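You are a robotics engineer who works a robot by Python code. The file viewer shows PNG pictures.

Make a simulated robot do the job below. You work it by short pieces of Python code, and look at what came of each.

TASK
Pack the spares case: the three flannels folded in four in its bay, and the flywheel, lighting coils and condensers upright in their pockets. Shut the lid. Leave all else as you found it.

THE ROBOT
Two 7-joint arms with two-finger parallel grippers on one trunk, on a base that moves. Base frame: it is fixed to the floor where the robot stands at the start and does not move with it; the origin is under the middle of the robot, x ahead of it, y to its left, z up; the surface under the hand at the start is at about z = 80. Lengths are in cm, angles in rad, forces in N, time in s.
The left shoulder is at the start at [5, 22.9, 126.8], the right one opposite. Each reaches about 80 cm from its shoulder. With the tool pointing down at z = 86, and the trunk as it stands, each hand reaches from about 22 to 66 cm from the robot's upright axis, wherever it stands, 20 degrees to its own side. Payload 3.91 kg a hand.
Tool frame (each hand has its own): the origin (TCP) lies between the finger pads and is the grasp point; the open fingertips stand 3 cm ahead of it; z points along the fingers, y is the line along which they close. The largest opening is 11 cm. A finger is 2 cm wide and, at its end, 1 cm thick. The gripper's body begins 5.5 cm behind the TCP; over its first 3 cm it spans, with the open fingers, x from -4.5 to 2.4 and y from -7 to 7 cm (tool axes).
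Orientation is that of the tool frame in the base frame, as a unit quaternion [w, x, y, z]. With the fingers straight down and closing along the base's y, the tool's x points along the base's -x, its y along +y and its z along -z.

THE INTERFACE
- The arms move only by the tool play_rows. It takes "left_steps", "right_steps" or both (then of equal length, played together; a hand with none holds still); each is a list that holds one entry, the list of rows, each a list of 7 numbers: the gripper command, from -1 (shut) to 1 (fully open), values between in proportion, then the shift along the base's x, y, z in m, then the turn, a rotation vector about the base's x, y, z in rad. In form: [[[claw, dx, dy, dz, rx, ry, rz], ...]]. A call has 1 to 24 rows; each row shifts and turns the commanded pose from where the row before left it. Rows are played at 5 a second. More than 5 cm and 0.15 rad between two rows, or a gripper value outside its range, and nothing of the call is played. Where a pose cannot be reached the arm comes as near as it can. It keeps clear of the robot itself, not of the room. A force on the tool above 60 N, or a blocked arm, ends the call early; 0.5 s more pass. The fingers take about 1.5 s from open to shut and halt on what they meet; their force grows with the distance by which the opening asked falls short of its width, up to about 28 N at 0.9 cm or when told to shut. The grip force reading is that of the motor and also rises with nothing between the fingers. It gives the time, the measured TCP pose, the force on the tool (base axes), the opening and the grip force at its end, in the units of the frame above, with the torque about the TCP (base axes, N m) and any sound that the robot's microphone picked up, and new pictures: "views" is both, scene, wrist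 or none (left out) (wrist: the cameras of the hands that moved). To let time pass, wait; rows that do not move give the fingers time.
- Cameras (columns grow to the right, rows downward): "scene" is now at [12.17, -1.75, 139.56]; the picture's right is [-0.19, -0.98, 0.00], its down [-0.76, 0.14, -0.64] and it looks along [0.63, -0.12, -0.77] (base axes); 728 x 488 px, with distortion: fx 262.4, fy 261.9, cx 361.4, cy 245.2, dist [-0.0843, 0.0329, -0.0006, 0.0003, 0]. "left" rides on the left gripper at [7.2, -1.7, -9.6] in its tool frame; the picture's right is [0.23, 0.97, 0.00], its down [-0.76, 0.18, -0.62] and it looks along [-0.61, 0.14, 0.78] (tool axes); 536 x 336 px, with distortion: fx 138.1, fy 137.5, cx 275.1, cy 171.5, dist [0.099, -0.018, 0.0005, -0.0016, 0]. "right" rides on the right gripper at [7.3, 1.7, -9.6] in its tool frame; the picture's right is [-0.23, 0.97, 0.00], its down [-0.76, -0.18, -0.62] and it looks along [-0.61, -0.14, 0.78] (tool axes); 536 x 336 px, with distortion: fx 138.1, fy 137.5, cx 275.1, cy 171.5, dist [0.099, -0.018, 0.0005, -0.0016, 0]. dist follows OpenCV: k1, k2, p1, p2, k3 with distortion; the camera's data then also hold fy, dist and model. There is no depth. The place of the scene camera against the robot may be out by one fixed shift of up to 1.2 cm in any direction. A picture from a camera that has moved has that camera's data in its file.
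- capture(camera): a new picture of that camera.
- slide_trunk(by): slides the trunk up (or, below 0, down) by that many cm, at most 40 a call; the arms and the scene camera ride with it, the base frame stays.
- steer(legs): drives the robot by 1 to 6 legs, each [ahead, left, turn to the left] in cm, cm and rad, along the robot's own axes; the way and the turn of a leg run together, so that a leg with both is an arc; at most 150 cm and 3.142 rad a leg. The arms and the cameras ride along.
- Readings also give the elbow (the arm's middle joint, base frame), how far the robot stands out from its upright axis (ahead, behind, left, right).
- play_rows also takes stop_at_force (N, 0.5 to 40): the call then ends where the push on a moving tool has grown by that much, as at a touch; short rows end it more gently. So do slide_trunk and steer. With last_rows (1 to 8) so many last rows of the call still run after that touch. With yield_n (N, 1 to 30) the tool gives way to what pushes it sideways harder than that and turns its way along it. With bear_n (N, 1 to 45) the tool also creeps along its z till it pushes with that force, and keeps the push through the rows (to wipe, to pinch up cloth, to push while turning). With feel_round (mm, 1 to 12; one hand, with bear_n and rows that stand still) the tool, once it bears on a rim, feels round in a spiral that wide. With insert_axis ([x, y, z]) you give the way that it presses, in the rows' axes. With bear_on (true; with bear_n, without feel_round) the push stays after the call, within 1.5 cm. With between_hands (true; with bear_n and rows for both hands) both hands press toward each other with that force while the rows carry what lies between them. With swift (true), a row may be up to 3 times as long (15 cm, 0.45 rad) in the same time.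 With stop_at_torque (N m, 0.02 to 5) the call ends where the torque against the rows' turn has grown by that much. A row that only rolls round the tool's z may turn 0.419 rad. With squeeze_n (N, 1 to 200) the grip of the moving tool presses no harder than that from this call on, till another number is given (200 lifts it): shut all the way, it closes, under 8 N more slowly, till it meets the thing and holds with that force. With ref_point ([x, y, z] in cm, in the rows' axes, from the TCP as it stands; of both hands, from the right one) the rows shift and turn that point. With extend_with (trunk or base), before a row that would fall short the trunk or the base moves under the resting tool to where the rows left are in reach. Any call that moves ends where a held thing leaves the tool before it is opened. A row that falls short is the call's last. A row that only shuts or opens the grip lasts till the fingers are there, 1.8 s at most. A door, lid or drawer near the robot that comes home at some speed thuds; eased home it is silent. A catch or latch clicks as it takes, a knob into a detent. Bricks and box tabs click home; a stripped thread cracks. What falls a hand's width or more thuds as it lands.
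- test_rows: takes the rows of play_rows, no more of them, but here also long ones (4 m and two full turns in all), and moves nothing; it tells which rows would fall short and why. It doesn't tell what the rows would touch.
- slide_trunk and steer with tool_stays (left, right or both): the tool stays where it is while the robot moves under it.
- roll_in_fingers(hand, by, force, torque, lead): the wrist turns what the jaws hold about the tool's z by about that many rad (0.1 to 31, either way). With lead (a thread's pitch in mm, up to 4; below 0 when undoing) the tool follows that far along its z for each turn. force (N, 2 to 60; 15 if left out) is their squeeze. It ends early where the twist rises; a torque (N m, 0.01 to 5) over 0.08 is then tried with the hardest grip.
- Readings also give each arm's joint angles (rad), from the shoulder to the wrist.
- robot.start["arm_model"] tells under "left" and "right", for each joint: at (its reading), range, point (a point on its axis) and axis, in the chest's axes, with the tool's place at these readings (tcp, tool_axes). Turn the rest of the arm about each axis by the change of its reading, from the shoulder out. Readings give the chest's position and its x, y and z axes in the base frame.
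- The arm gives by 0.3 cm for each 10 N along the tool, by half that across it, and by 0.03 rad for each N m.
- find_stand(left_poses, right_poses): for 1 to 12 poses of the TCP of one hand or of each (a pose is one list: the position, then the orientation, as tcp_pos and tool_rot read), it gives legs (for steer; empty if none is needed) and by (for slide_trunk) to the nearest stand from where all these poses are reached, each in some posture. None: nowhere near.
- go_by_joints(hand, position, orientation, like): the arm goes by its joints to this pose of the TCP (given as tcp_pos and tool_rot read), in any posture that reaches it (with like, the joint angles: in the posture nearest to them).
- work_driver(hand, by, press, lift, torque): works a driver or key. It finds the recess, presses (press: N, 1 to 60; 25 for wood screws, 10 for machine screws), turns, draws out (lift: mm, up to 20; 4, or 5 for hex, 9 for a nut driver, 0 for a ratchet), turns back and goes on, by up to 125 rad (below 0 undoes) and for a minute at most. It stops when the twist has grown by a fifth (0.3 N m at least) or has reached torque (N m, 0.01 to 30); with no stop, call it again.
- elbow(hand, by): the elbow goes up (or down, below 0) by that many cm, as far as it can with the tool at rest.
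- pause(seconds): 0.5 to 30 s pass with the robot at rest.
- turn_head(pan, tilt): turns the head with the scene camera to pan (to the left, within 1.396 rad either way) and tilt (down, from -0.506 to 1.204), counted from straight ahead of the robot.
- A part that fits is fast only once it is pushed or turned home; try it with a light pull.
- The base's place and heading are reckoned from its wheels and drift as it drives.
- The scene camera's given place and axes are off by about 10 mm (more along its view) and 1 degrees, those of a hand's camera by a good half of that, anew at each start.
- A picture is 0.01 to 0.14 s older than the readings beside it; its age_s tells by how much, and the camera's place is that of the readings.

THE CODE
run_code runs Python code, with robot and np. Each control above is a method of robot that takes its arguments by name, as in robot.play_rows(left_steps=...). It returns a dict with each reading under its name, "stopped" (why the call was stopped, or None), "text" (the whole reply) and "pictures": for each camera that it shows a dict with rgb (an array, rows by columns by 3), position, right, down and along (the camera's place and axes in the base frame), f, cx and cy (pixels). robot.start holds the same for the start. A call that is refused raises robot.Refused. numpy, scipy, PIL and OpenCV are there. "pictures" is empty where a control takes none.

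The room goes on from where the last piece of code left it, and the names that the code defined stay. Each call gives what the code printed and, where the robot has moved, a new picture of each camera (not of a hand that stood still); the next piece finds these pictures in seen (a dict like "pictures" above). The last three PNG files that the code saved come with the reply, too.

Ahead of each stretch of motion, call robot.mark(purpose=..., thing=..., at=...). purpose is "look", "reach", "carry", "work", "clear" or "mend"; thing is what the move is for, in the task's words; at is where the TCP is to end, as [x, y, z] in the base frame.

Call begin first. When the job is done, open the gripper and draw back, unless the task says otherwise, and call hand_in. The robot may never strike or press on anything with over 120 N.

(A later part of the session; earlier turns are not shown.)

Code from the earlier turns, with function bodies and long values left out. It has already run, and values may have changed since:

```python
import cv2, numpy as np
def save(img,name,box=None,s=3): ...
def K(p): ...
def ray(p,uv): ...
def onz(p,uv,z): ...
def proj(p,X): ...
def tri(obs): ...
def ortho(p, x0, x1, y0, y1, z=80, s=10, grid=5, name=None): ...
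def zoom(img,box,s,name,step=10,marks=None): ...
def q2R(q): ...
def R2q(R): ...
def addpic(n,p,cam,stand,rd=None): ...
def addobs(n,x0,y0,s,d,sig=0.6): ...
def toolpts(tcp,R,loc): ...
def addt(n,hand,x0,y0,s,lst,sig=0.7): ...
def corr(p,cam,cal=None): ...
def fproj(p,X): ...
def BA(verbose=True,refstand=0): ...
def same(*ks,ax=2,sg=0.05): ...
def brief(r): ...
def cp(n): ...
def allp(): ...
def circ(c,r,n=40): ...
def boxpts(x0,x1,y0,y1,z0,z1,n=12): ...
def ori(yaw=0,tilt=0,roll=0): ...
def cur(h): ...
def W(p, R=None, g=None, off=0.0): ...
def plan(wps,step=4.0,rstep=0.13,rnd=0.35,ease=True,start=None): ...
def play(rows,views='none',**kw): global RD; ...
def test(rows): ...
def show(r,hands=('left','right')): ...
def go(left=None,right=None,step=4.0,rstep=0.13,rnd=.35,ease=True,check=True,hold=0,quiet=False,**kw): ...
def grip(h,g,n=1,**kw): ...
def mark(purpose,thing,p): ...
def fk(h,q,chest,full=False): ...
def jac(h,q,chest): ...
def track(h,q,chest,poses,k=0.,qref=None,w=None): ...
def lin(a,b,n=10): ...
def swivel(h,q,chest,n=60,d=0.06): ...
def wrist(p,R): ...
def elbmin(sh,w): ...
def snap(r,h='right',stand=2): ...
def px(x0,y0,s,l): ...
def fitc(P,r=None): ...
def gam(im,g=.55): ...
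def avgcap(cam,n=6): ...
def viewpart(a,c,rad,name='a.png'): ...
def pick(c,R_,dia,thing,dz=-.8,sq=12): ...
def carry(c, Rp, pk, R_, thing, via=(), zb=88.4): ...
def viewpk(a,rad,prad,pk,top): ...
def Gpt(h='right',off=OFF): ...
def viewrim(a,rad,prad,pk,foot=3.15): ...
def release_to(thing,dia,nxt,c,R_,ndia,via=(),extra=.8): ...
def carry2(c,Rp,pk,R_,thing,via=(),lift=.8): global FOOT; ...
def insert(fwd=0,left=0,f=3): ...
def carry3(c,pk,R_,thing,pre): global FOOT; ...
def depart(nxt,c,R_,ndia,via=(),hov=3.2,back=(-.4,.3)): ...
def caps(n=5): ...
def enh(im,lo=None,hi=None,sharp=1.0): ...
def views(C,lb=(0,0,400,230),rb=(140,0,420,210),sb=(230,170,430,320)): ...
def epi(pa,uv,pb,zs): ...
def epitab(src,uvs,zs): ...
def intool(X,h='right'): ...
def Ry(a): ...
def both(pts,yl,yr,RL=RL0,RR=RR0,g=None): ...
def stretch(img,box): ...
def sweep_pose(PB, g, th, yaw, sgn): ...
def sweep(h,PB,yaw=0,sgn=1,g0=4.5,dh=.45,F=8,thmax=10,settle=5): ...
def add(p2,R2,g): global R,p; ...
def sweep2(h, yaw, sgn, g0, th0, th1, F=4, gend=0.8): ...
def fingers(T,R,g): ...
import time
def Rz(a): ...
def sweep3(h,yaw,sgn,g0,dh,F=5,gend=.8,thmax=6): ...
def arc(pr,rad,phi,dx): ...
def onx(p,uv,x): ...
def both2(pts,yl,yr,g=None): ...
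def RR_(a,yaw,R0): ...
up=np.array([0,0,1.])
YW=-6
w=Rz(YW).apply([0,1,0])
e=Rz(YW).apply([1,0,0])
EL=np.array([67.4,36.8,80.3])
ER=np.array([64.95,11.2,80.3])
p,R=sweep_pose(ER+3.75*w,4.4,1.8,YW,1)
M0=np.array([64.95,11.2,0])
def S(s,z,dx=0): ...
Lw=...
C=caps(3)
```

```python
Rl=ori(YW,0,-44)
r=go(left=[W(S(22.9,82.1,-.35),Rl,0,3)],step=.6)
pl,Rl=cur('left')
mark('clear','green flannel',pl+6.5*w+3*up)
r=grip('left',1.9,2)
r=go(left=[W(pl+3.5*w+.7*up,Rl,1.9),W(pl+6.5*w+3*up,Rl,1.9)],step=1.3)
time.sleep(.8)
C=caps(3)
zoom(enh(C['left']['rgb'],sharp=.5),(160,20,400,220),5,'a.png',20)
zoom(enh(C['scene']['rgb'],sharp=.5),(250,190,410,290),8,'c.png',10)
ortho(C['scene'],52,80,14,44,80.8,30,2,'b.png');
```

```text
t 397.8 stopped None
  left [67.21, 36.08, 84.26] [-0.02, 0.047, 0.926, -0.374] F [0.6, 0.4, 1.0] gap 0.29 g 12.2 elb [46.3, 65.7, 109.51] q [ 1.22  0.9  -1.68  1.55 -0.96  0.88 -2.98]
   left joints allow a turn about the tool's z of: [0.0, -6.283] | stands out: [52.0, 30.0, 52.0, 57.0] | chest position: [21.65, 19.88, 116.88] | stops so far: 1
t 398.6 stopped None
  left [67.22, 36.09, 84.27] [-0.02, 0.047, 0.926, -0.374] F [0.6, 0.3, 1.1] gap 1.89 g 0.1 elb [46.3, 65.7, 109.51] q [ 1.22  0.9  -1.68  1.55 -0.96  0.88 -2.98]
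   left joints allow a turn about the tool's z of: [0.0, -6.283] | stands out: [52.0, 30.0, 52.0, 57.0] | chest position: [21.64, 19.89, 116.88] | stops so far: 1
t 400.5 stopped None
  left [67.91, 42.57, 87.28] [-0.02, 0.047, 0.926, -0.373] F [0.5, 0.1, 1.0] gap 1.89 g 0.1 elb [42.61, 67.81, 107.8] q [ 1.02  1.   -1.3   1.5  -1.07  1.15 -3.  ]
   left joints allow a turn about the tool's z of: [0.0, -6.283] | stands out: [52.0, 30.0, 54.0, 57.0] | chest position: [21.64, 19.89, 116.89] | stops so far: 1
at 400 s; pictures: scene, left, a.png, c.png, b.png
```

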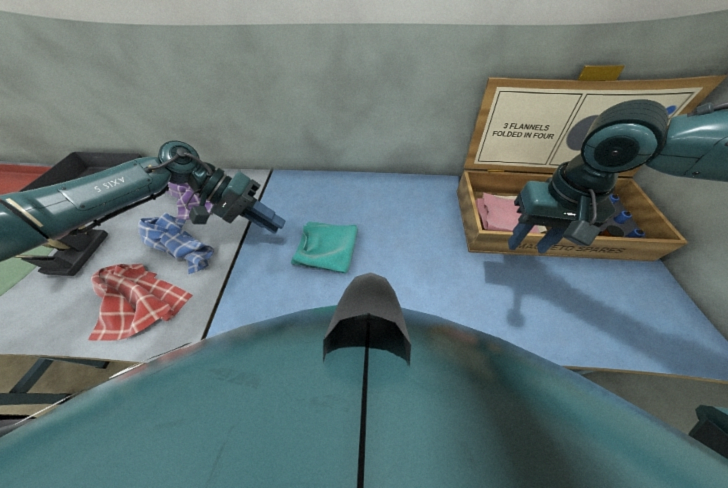

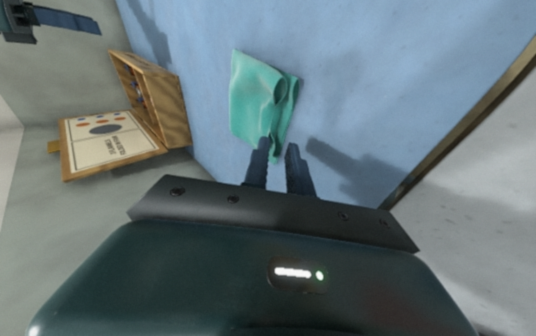

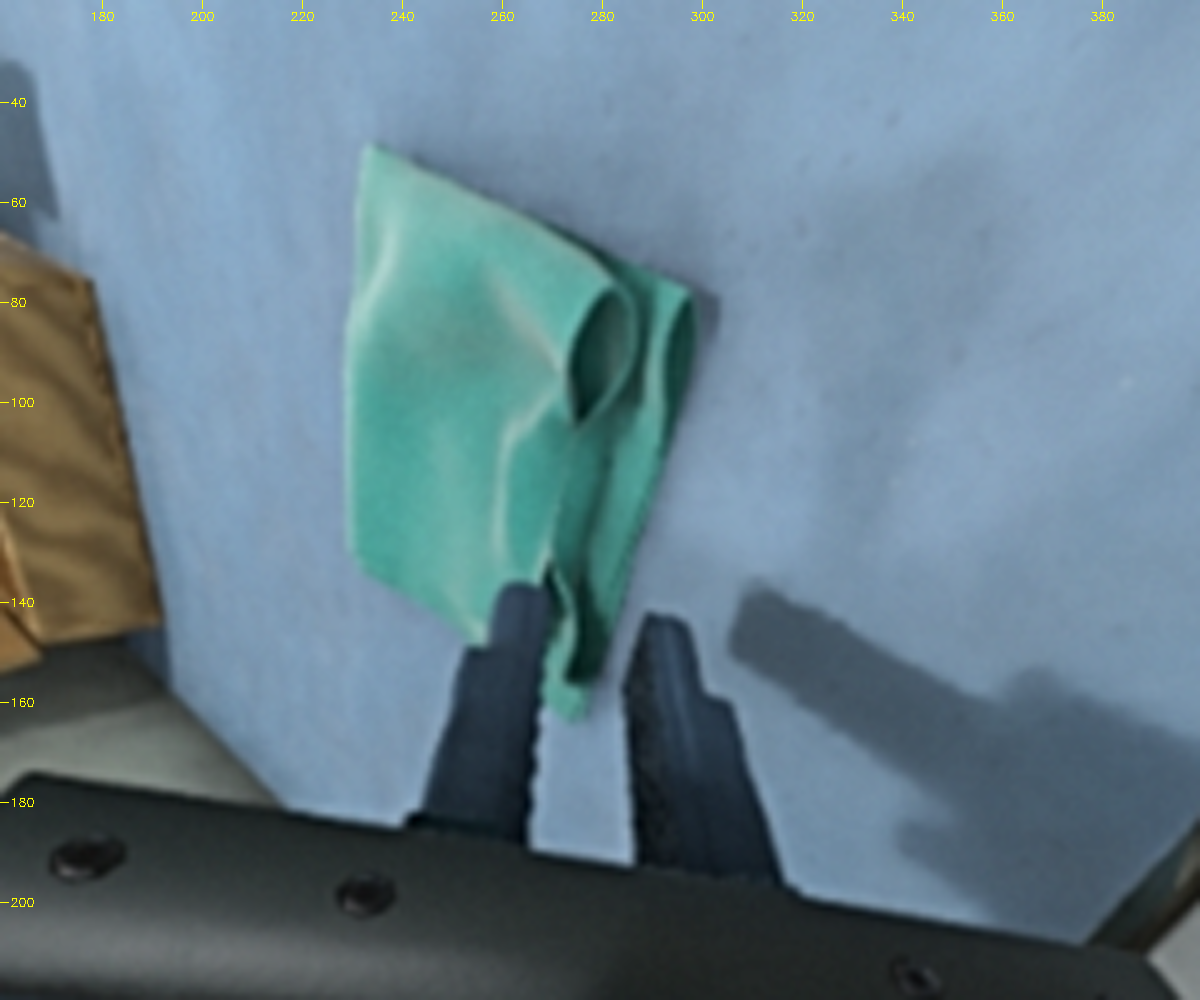

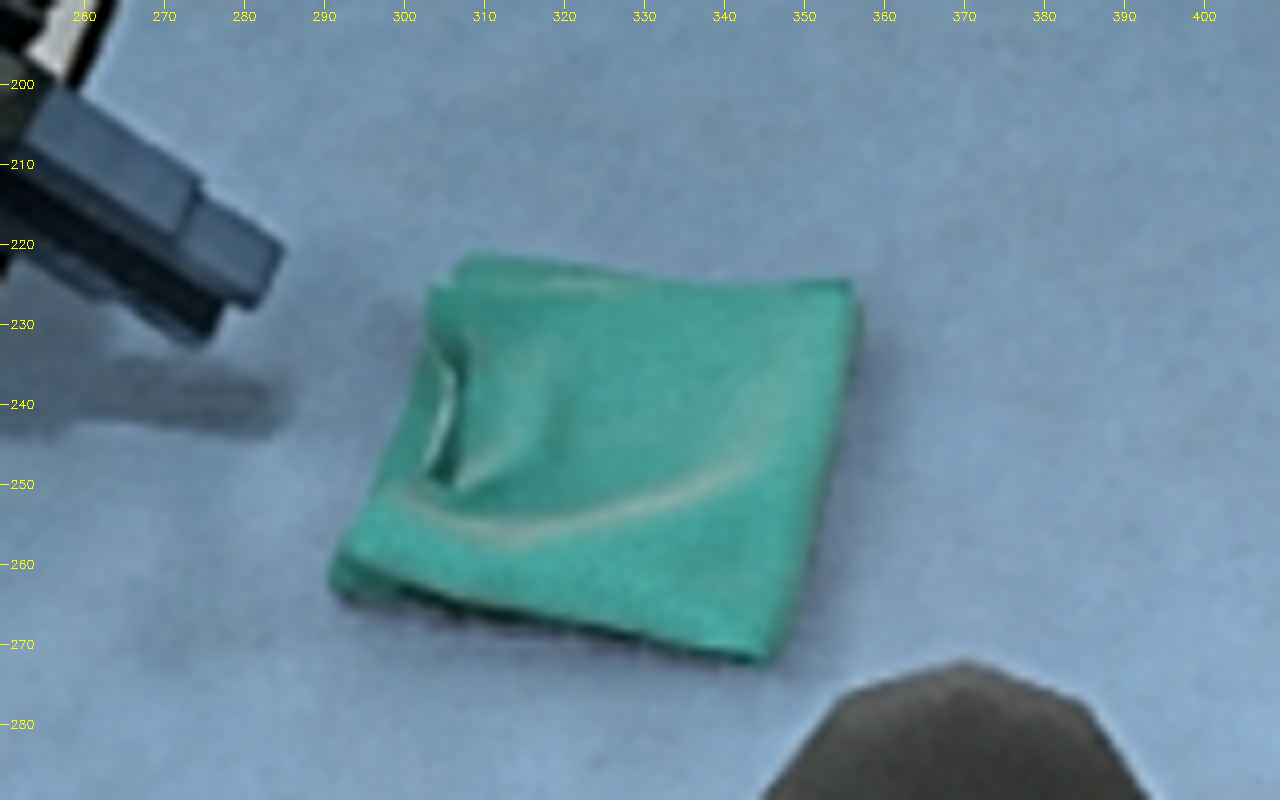

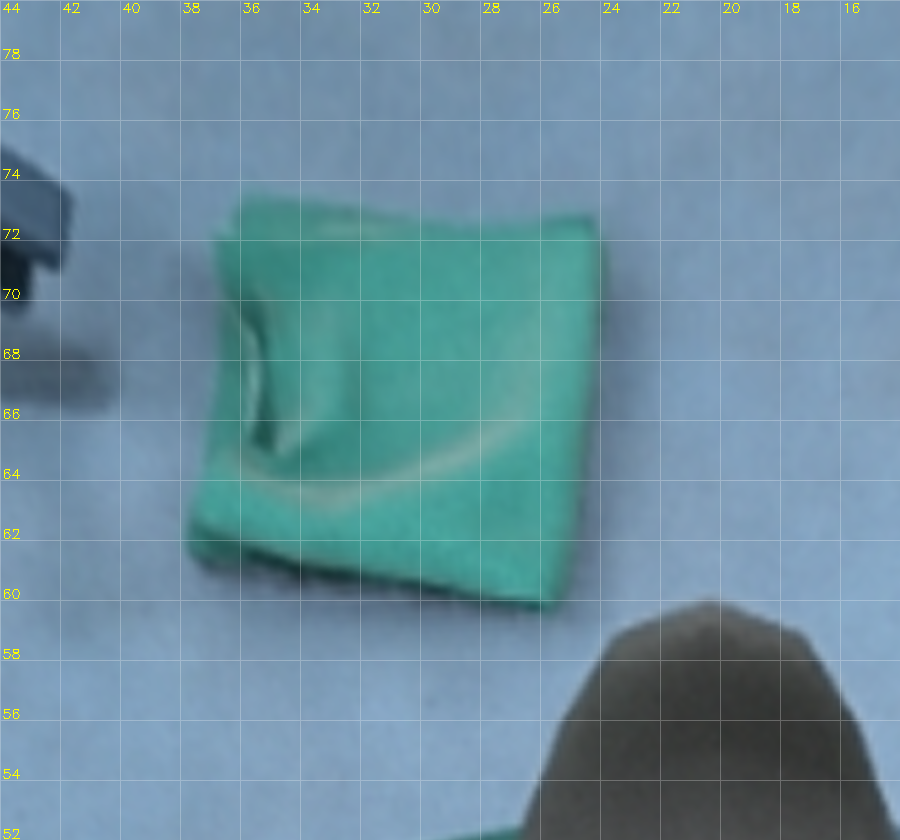

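```python
SP=np.array([66.2,24.45,80.85])
p,R=sweep_pose(SP+3.4*w,4.2,4.2,YW,1)
mark('reach','green flannel',p)
r=go(right=[W(p+[-1.2,-8,7.5],ori(YW,0,3),4.2),W(p+[0,0,3.6],R,4.2)],step=4)
C=caps(3)
views(C,lb=(160,20,400,220),rb=(180,40,420,220),sb=(260,170,440,300))
ortho(C['right'],54,78,16,42,81.0,36,2,'c.png');
```

```text
t 402.9 stopped None
  right [66.26, 25.58, 87.29] [0.001, 0.054, 0.998, 0.034] F [-0.1, -0.4, -0.2] gap 4.14 g 0.0 elb [57.49, -3.51, 113.61] q [ 1.48  0.08 -1.8   1.4   1.53 -1.26  1.44]
   right joints allow a turn about the tool's z of: [1.571, -4.363] | stands out: [52.0, 30.0, 54.0, 30.0] | chest position: [21.62, 19.86, 116.73] | stops so far: 1
at 403 s; pictures: scene, right, a.png, b.png, c.png
```

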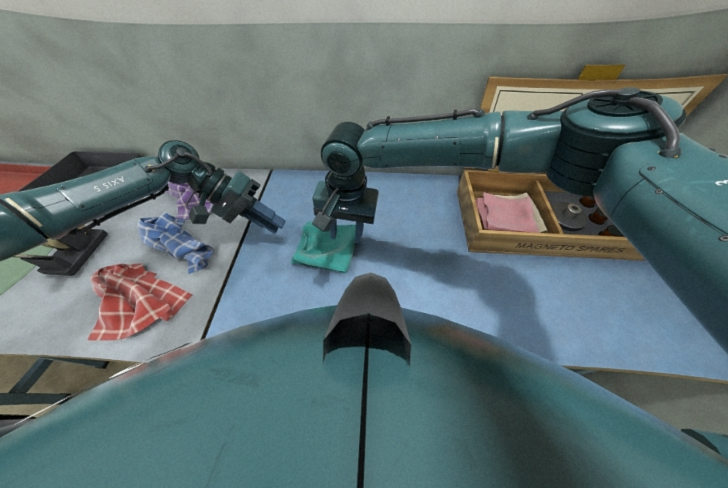

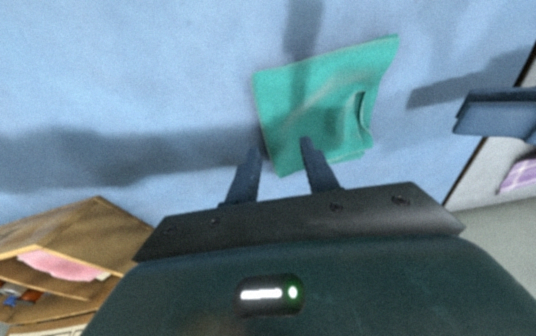

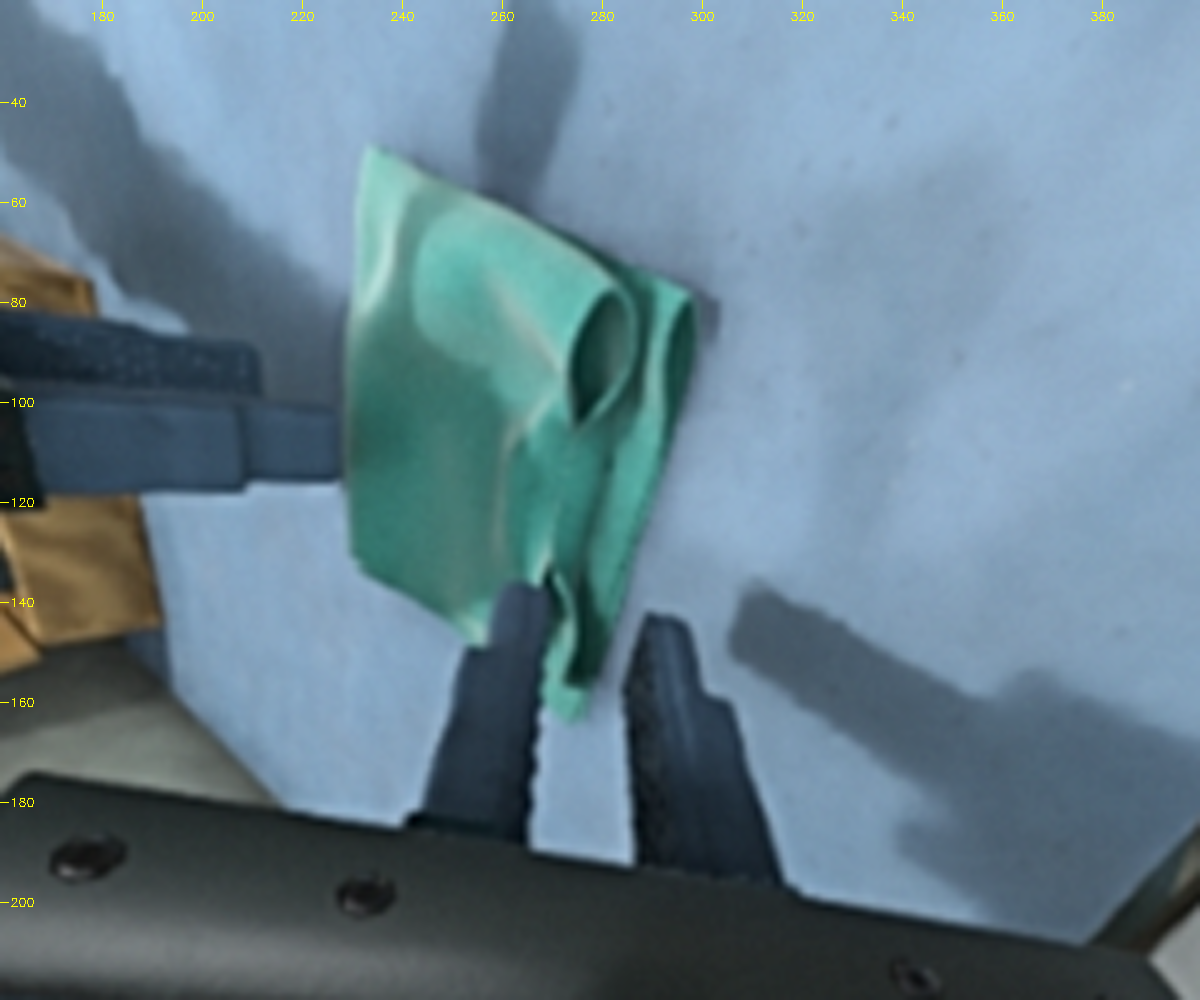

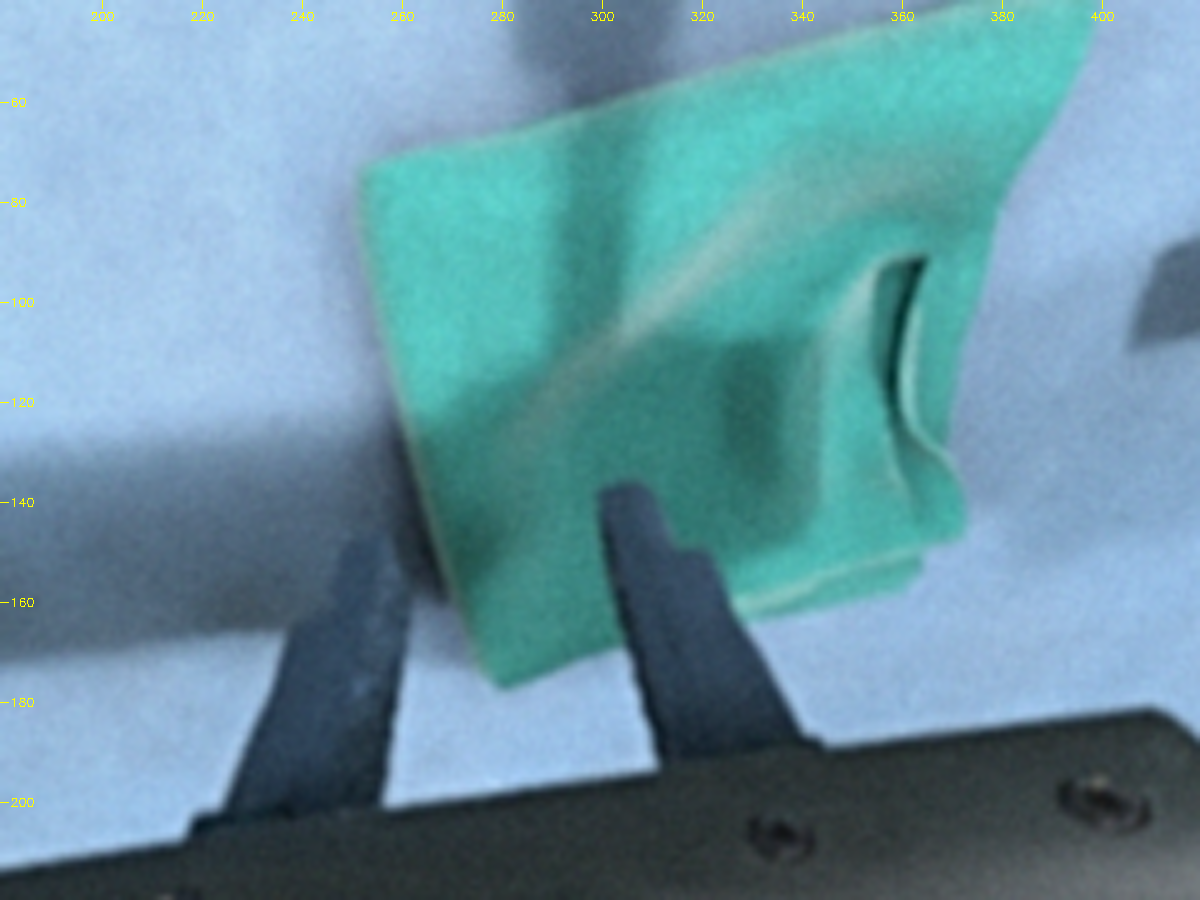

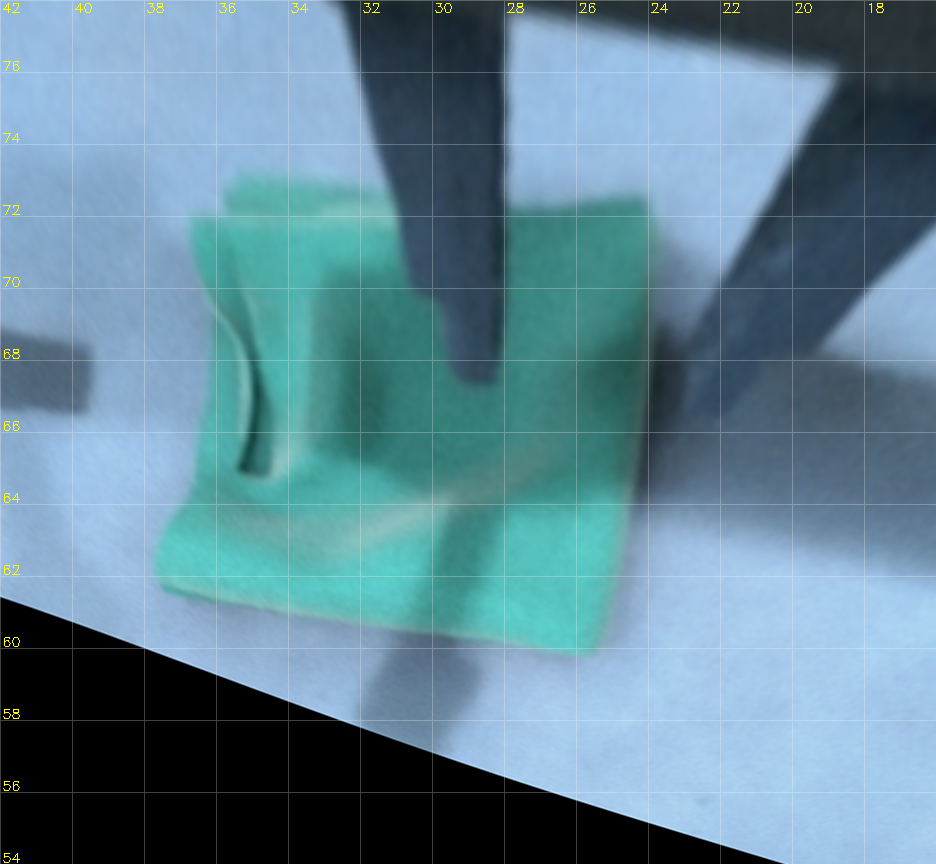

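```python
SP=np.array([66.05,24.15,80.85])
p,R=sweep_pose(SP+3.4*w,4.2,4.2,YW,1)
mark('reach','green flannel',p)
r=go(right=[W(p,R,4.2)],step=1.5)
mark('work','green flannel',p+1.8*w)
r=sweep2('right',YW,1,4.2,4.2,7)
C=caps(3)
views(C,lb=(180,30,340,180),rb=(200,40,420,220),sb=(260,190,420,290))
```

```text
t 404.0 stopped None
  right [66.2, 25.24, 83.69] [0.001, 0.054, 0.998, 0.035] F [0.1, -0.6, -0.2] gap 4.14 g 0.0 elb [57.18, -3.41, 111.5] q [ 1.42  0.07 -1.83  1.36  1.48 -1.21  1.43]
   right joints allow a turn about the tool's z of: [1.571, -4.363] | stands out: [52.0, 30.0, 54.0, 30.0] | chest position: [21.62, 19.86, 116.73] | stops so far: 1
touch [66.2, 25.24, 83.32] [-1.9, -1.4, 7.3]
t 407.6 stopped None
  right [66.43, 26.78, 83.36] [0.003, 0.052, 0.997, 0.065] F [-0.3, -1.1, 3.2] gap 0.95 g 27.7 elb [57.11, -3.0, 110.7] q [ 1.39  0.06 -1.81  1.34  1.47 -1.16  1.41]
   right joints allow a turn about the tool's z of: [1.571, -4.363] | stands out: [52.0, 30.0, 54.0, 30.0] | chest position: [21.59, 19.86, 116.73] | stops so far: 1
at 408 s; pictures: scene, right, a.png, b.png, c.png
```

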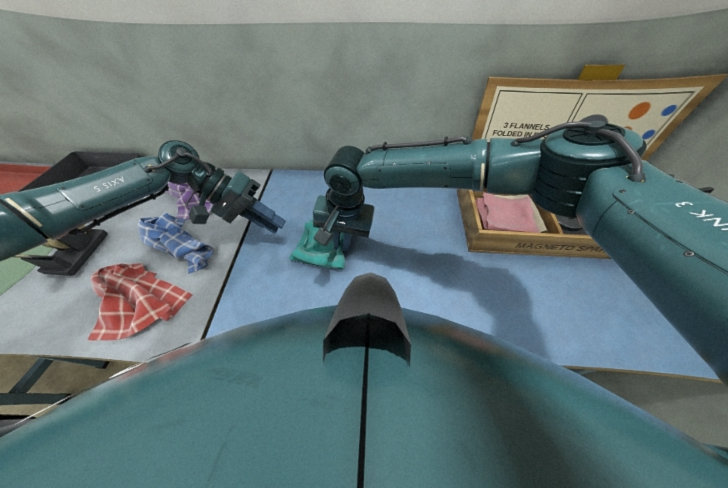

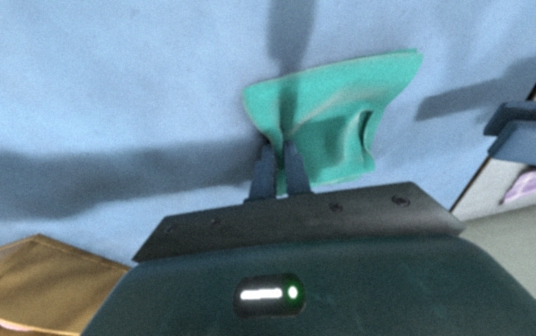

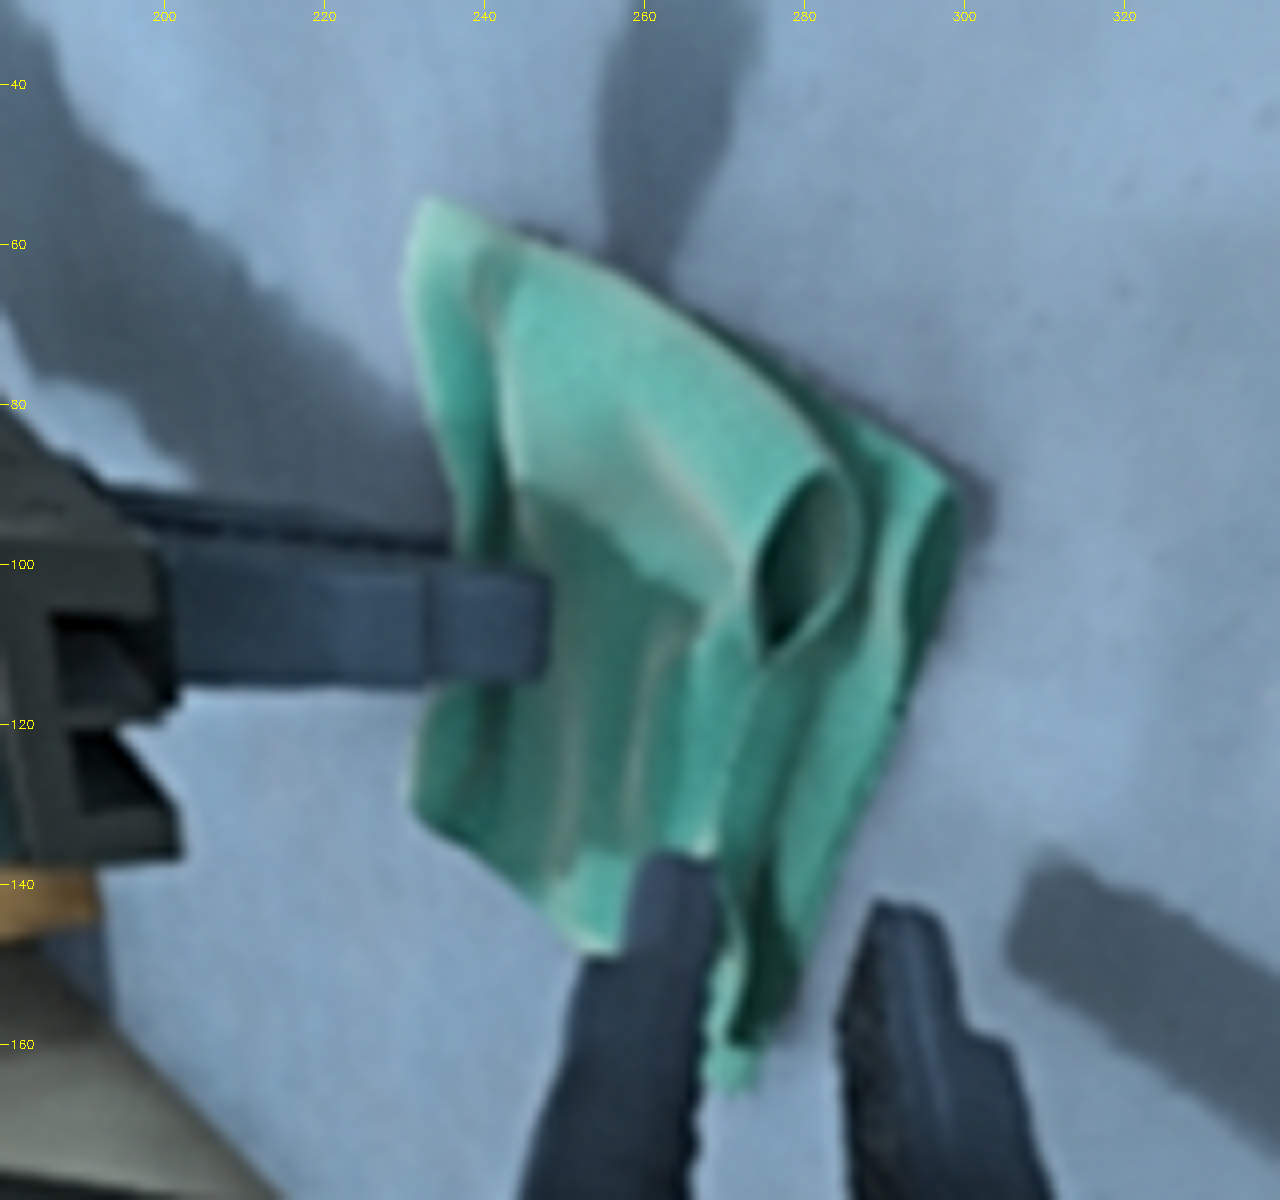

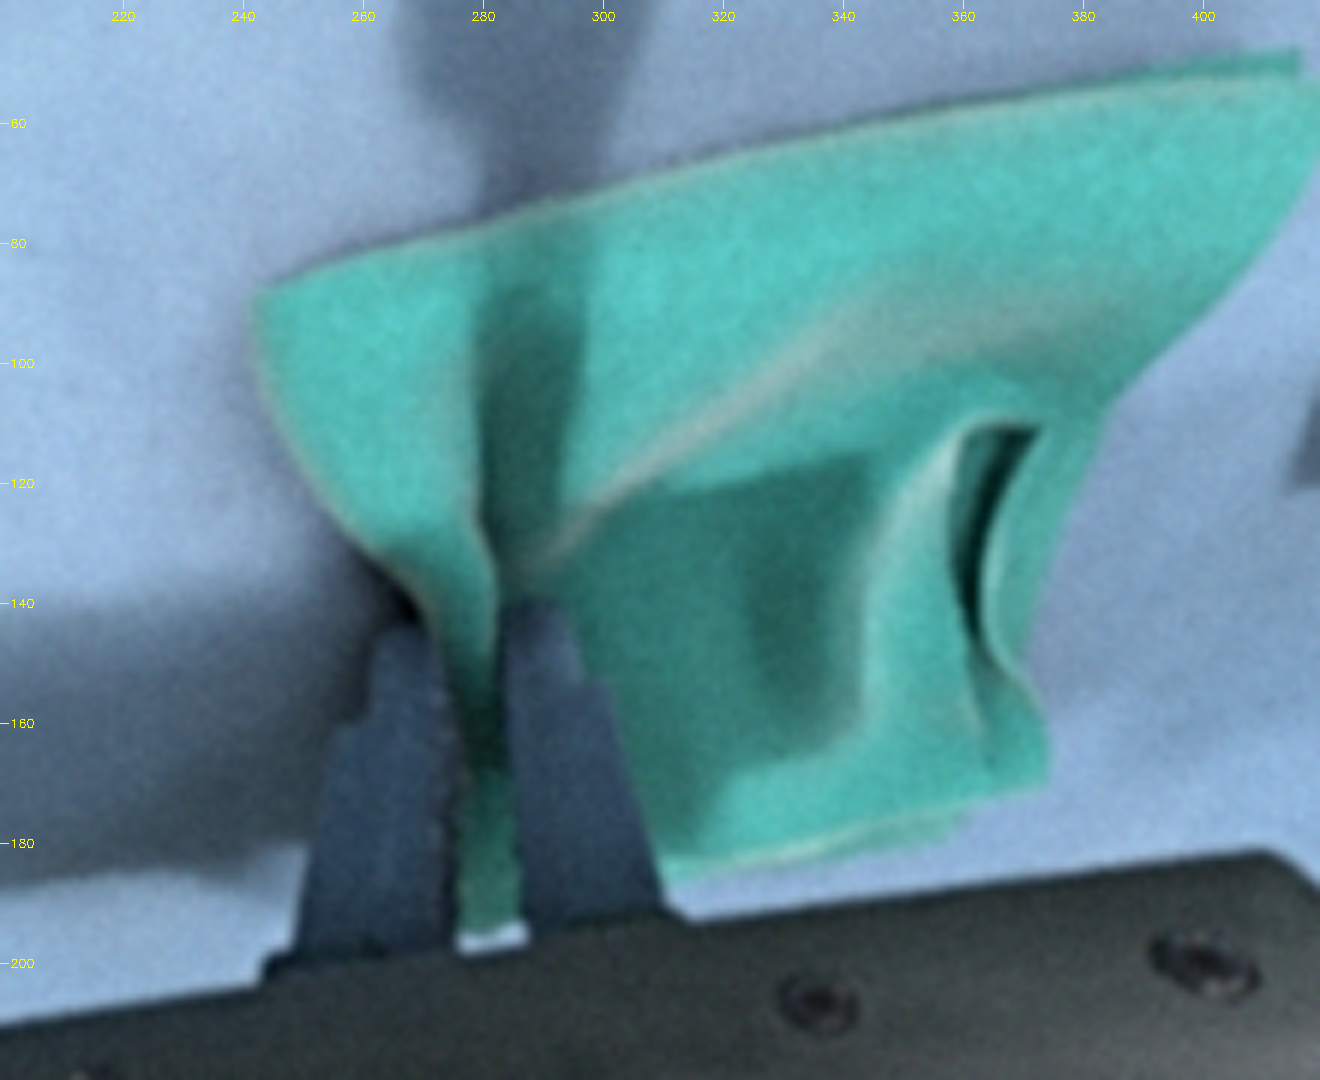

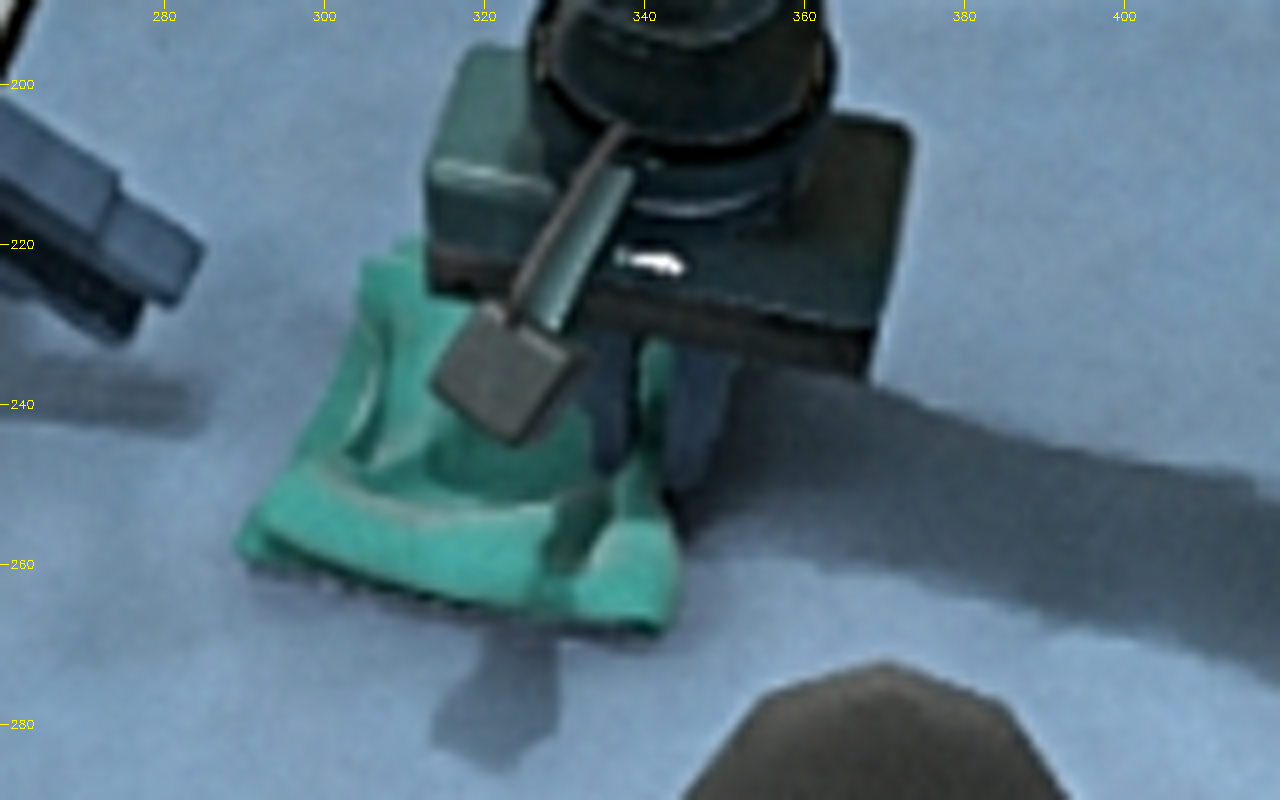

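```python
t0=Gpt('right',3);print(t0)
Rw=[W(t0+1.0*w+[0,0,4.6],ori(YW,0,3),0,3),W(t0+[2,-2,12.3],ori(-4,1,0),0,3),W((75.3,3,100.2),ori(0,4,0),0,3)]
mark('carry','green flannel',Rw[-1][0])
r=go(right=Rw,step=2.6)
time.sleep(1.5)
C=caps(3)
views(C,lb=(40,0,260,190),rb=(140,20,420,220),sb=(400,70,620,270))
```

```text
[66.468 27.168 80.385]
t 411.2 stopped None
  right [75.05, 2.96, 102.97] [0.036, 0.001, 0.999, -0.002] F [-0.3, -0.3, -0.4] gap 0.91 g 27.5 elb [52.99, -18.81, 121.19] q [ 1.74  0.59 -1.67  1.48  1.66 -1.54  0.88]
   right joints allow a turn about the tool's z of: [2.094, -3.84] | stands out: [58.0, 30.0, 54.0, 45.0] | chest position: [21.62, 19.87, 116.76] | stops so far: 1
at 413 s; pictures: scene, right, a.png, b.png, c.png
```

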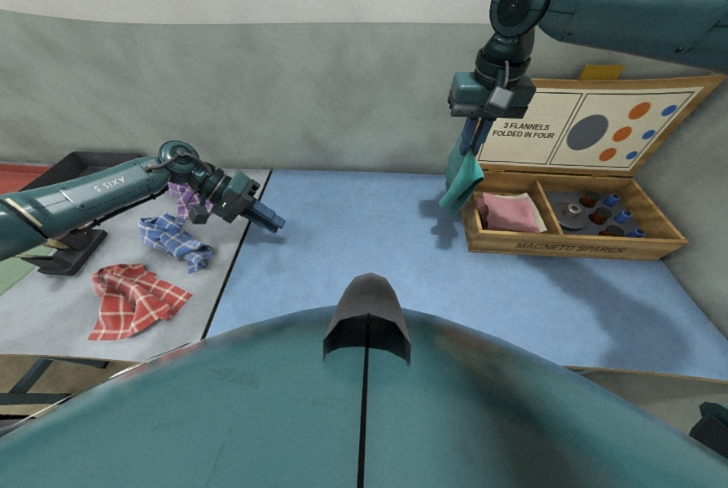

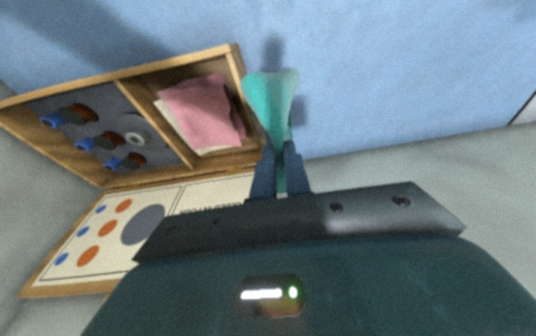

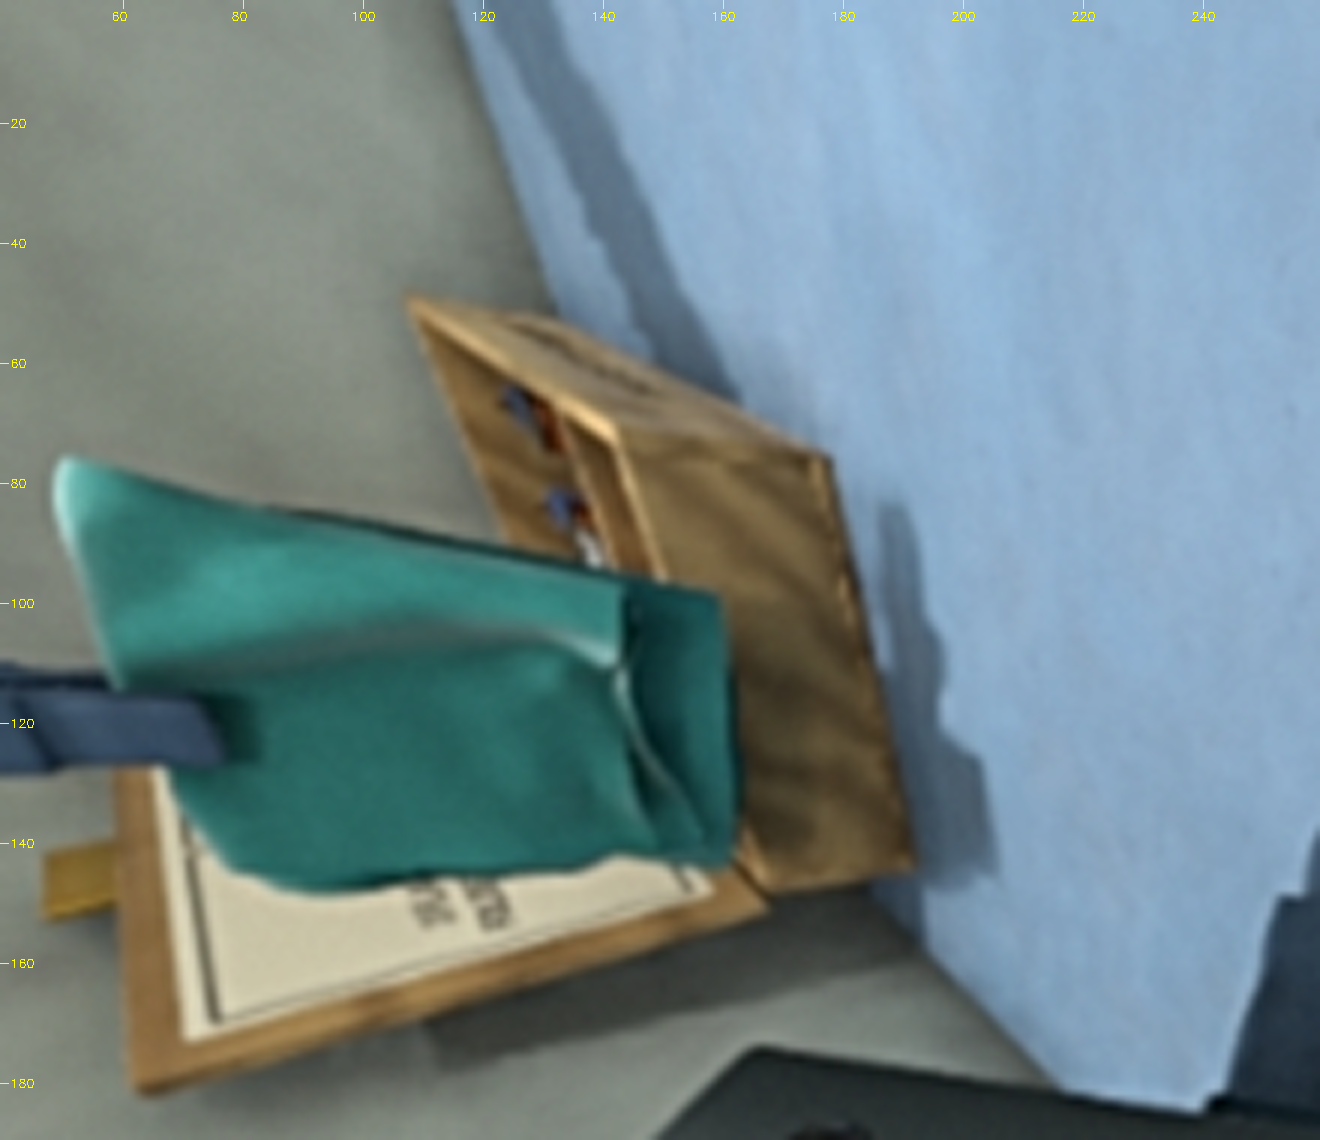

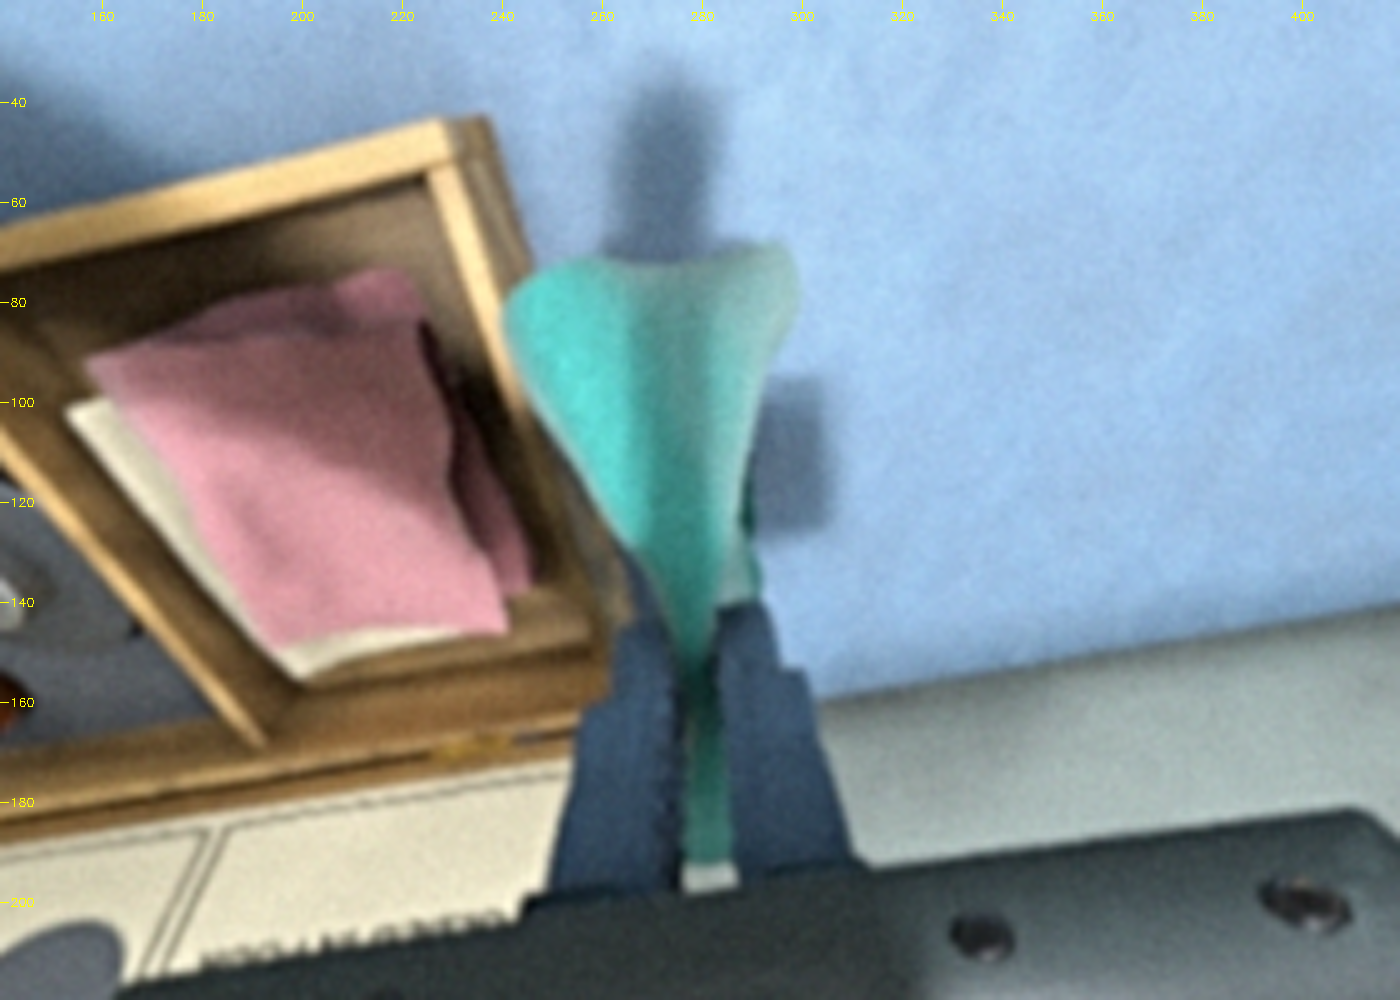

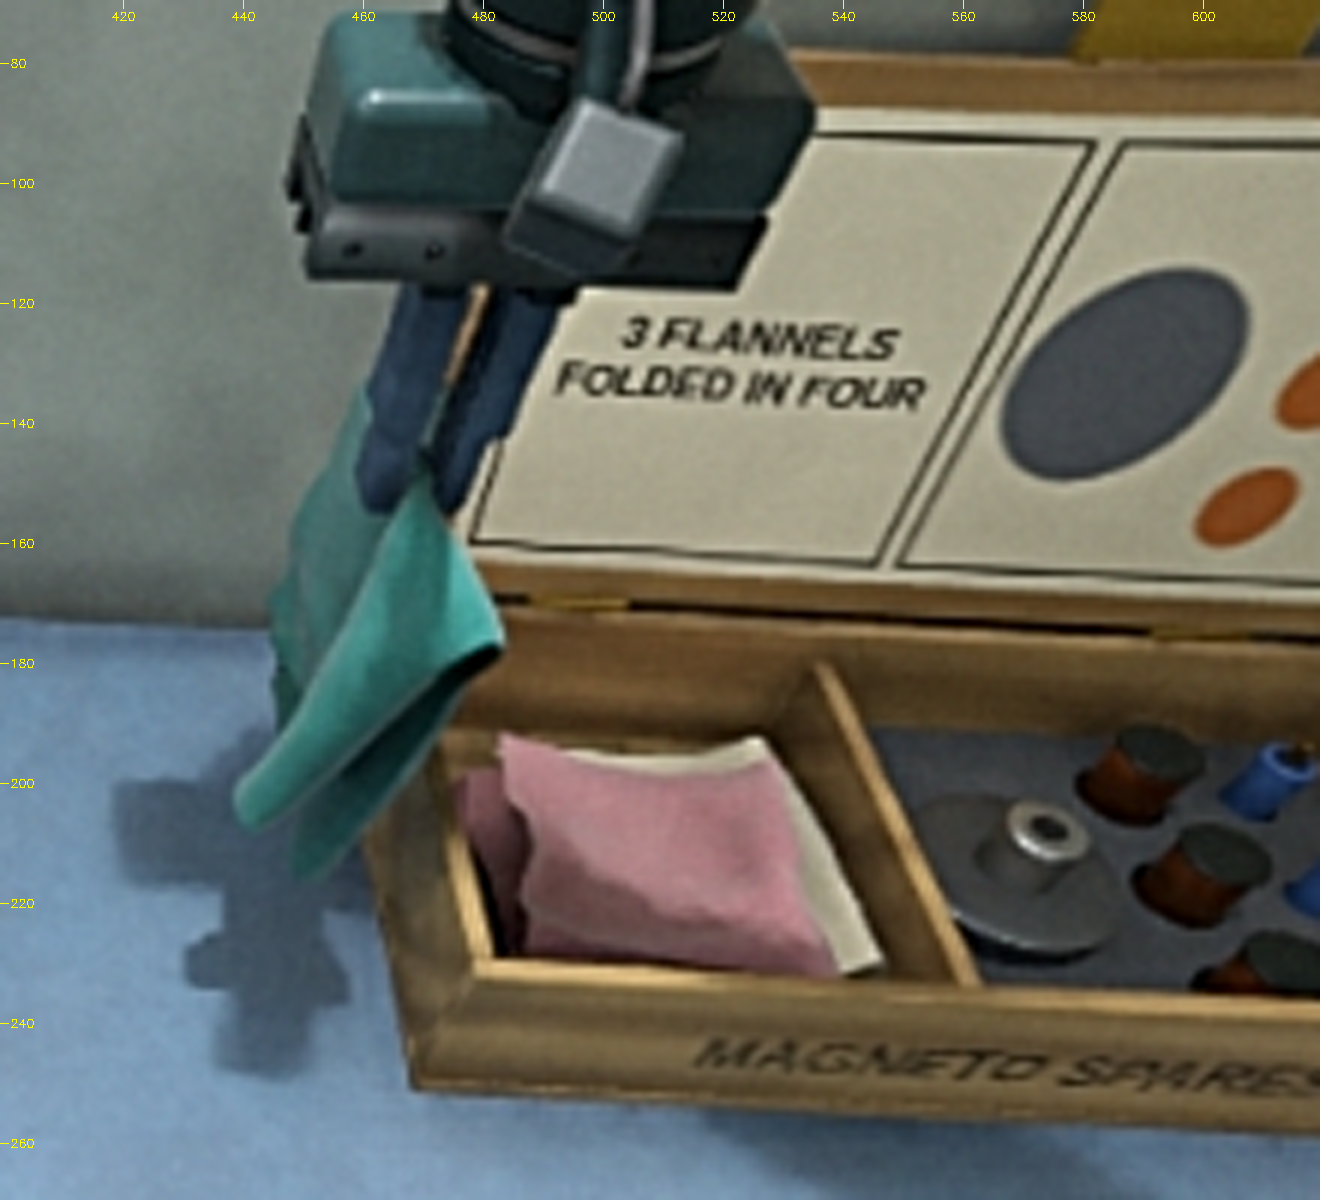

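```python
print('top half near',tri([(C['left'],(143,104)),(C['scene'],(440.5,206))]))
print('low half near',tri([(C['left'],(159.5,99)),(C['scene'],(450,216))]))
print('spine near',tri([(C['left'],(51,76)),(C['scene'],(483,178))]))
def ony(p,uv,y):
    x,yv=np.array(uv,float)
    und=cv2.undistortPoints(np.array([[[x,yv]]]),np.array([[p['f'],0,p['cx']],[0,p['fy'],p['cy']],[0,0,1]]),np.array(p['dist'],float))[0,0]
    dd=p['along']+und[0]*p['right']+und[1]*p['down'];t=(y-p['position'][1])/dd[1];return (p['position']+t*dd).round(1)
for nm,uv,y in(('tips',(76,122),3.5),('top mid',(146,122),4.5),('top far',(157,142),4.3),('top far inner',(148,141),4.6),('low mid',(162,122),3.2),('low far',(161,143),3.2),('spine far',(80,145),3),('far side',(95,149),3)):
    print(nm,ony(C['left'],uv,y))
print('FL rim',tri([(C['right'],(229,43.5)),(C['scene'],(477,231.5))]),onz(C['right'],(229,43.5),86.8),onz(C['right'],(225,54.5),86.8))
for nm,a,b in(('pink far-left top',(241,146),(483,192)),('pink far-right',(194,148.5),(528,196)),('pink near-left top',(223,84),(486,221)),('cream near-right',(153,102),(546.5,229.5)),('cream far-right',(199,155),(526,192.5)),('pink low far-left',(245,138),(476,199))):
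    print(nm,tri([(C['right'],a),(C['scene'],b)]))
print('divider',onz(C['right'],(192,168),85.5),onz(C['right'],(141,106),85.5))
```

```text
top half near (array([71.733,  6.186, 89.25 ]), [0.2347511910064413, 0.2347511910064439])
low half near (array([71.537,  3.391, 85.903]), [0.1440242363105391, 0.1440242363105506])
spine near (array([69.024,  1.257, 98.874]), [0.07062490013823641, 0.07062490013825667])
tips [75.9  3.5 99.1]
top mid [76.1  4.5 89.8]
top far [81.3  4.3 89.2]
top far inner [80.6  4.6 90.8]
low mid [76.7  3.2 86.7]
low far [82.2  3.2 88.4]
spine far [ 80.5   3.  100.4]
far side [81.7  3.  99. ]
FL rim (array([66.778, -1.357, 86.947]), [0.13224250077613123, 0.13224250077613753]) [66.734 -1.522 86.8  ] [67.559 -2.532 86.8  ]
pink far-left top (array([83.615, -7.952, 82.307]), [0.14926832155296269, 0.1492683215529718])
pink far-right (array([ 80.961, -17.927,  84.053]), [0.10843745933633049, 0.10843745933634621])
pink near-left top (array([70.612, -4.535, 85.932]), [0.21384341034096296, 0.21384341034095927])
cream near-right (array([ 71.023, -19.332,  83.306]), [0.04853497751536044, 0.04853497751535544])
cream far-right (array([ 83.44 , -18.799,  82.934]), [0.1438916194325425, 0.14389161943252535])
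pink low far-left (array([82.586, -6.604, 80.72 ]), [0.2944959792023127, 0.2944959792023119])
divider [ 85.208 -20.824  85.5  ] [ 70.923 -19.992  85.5  ]
at 413 s; pictures: none, as the robot has not moved
```

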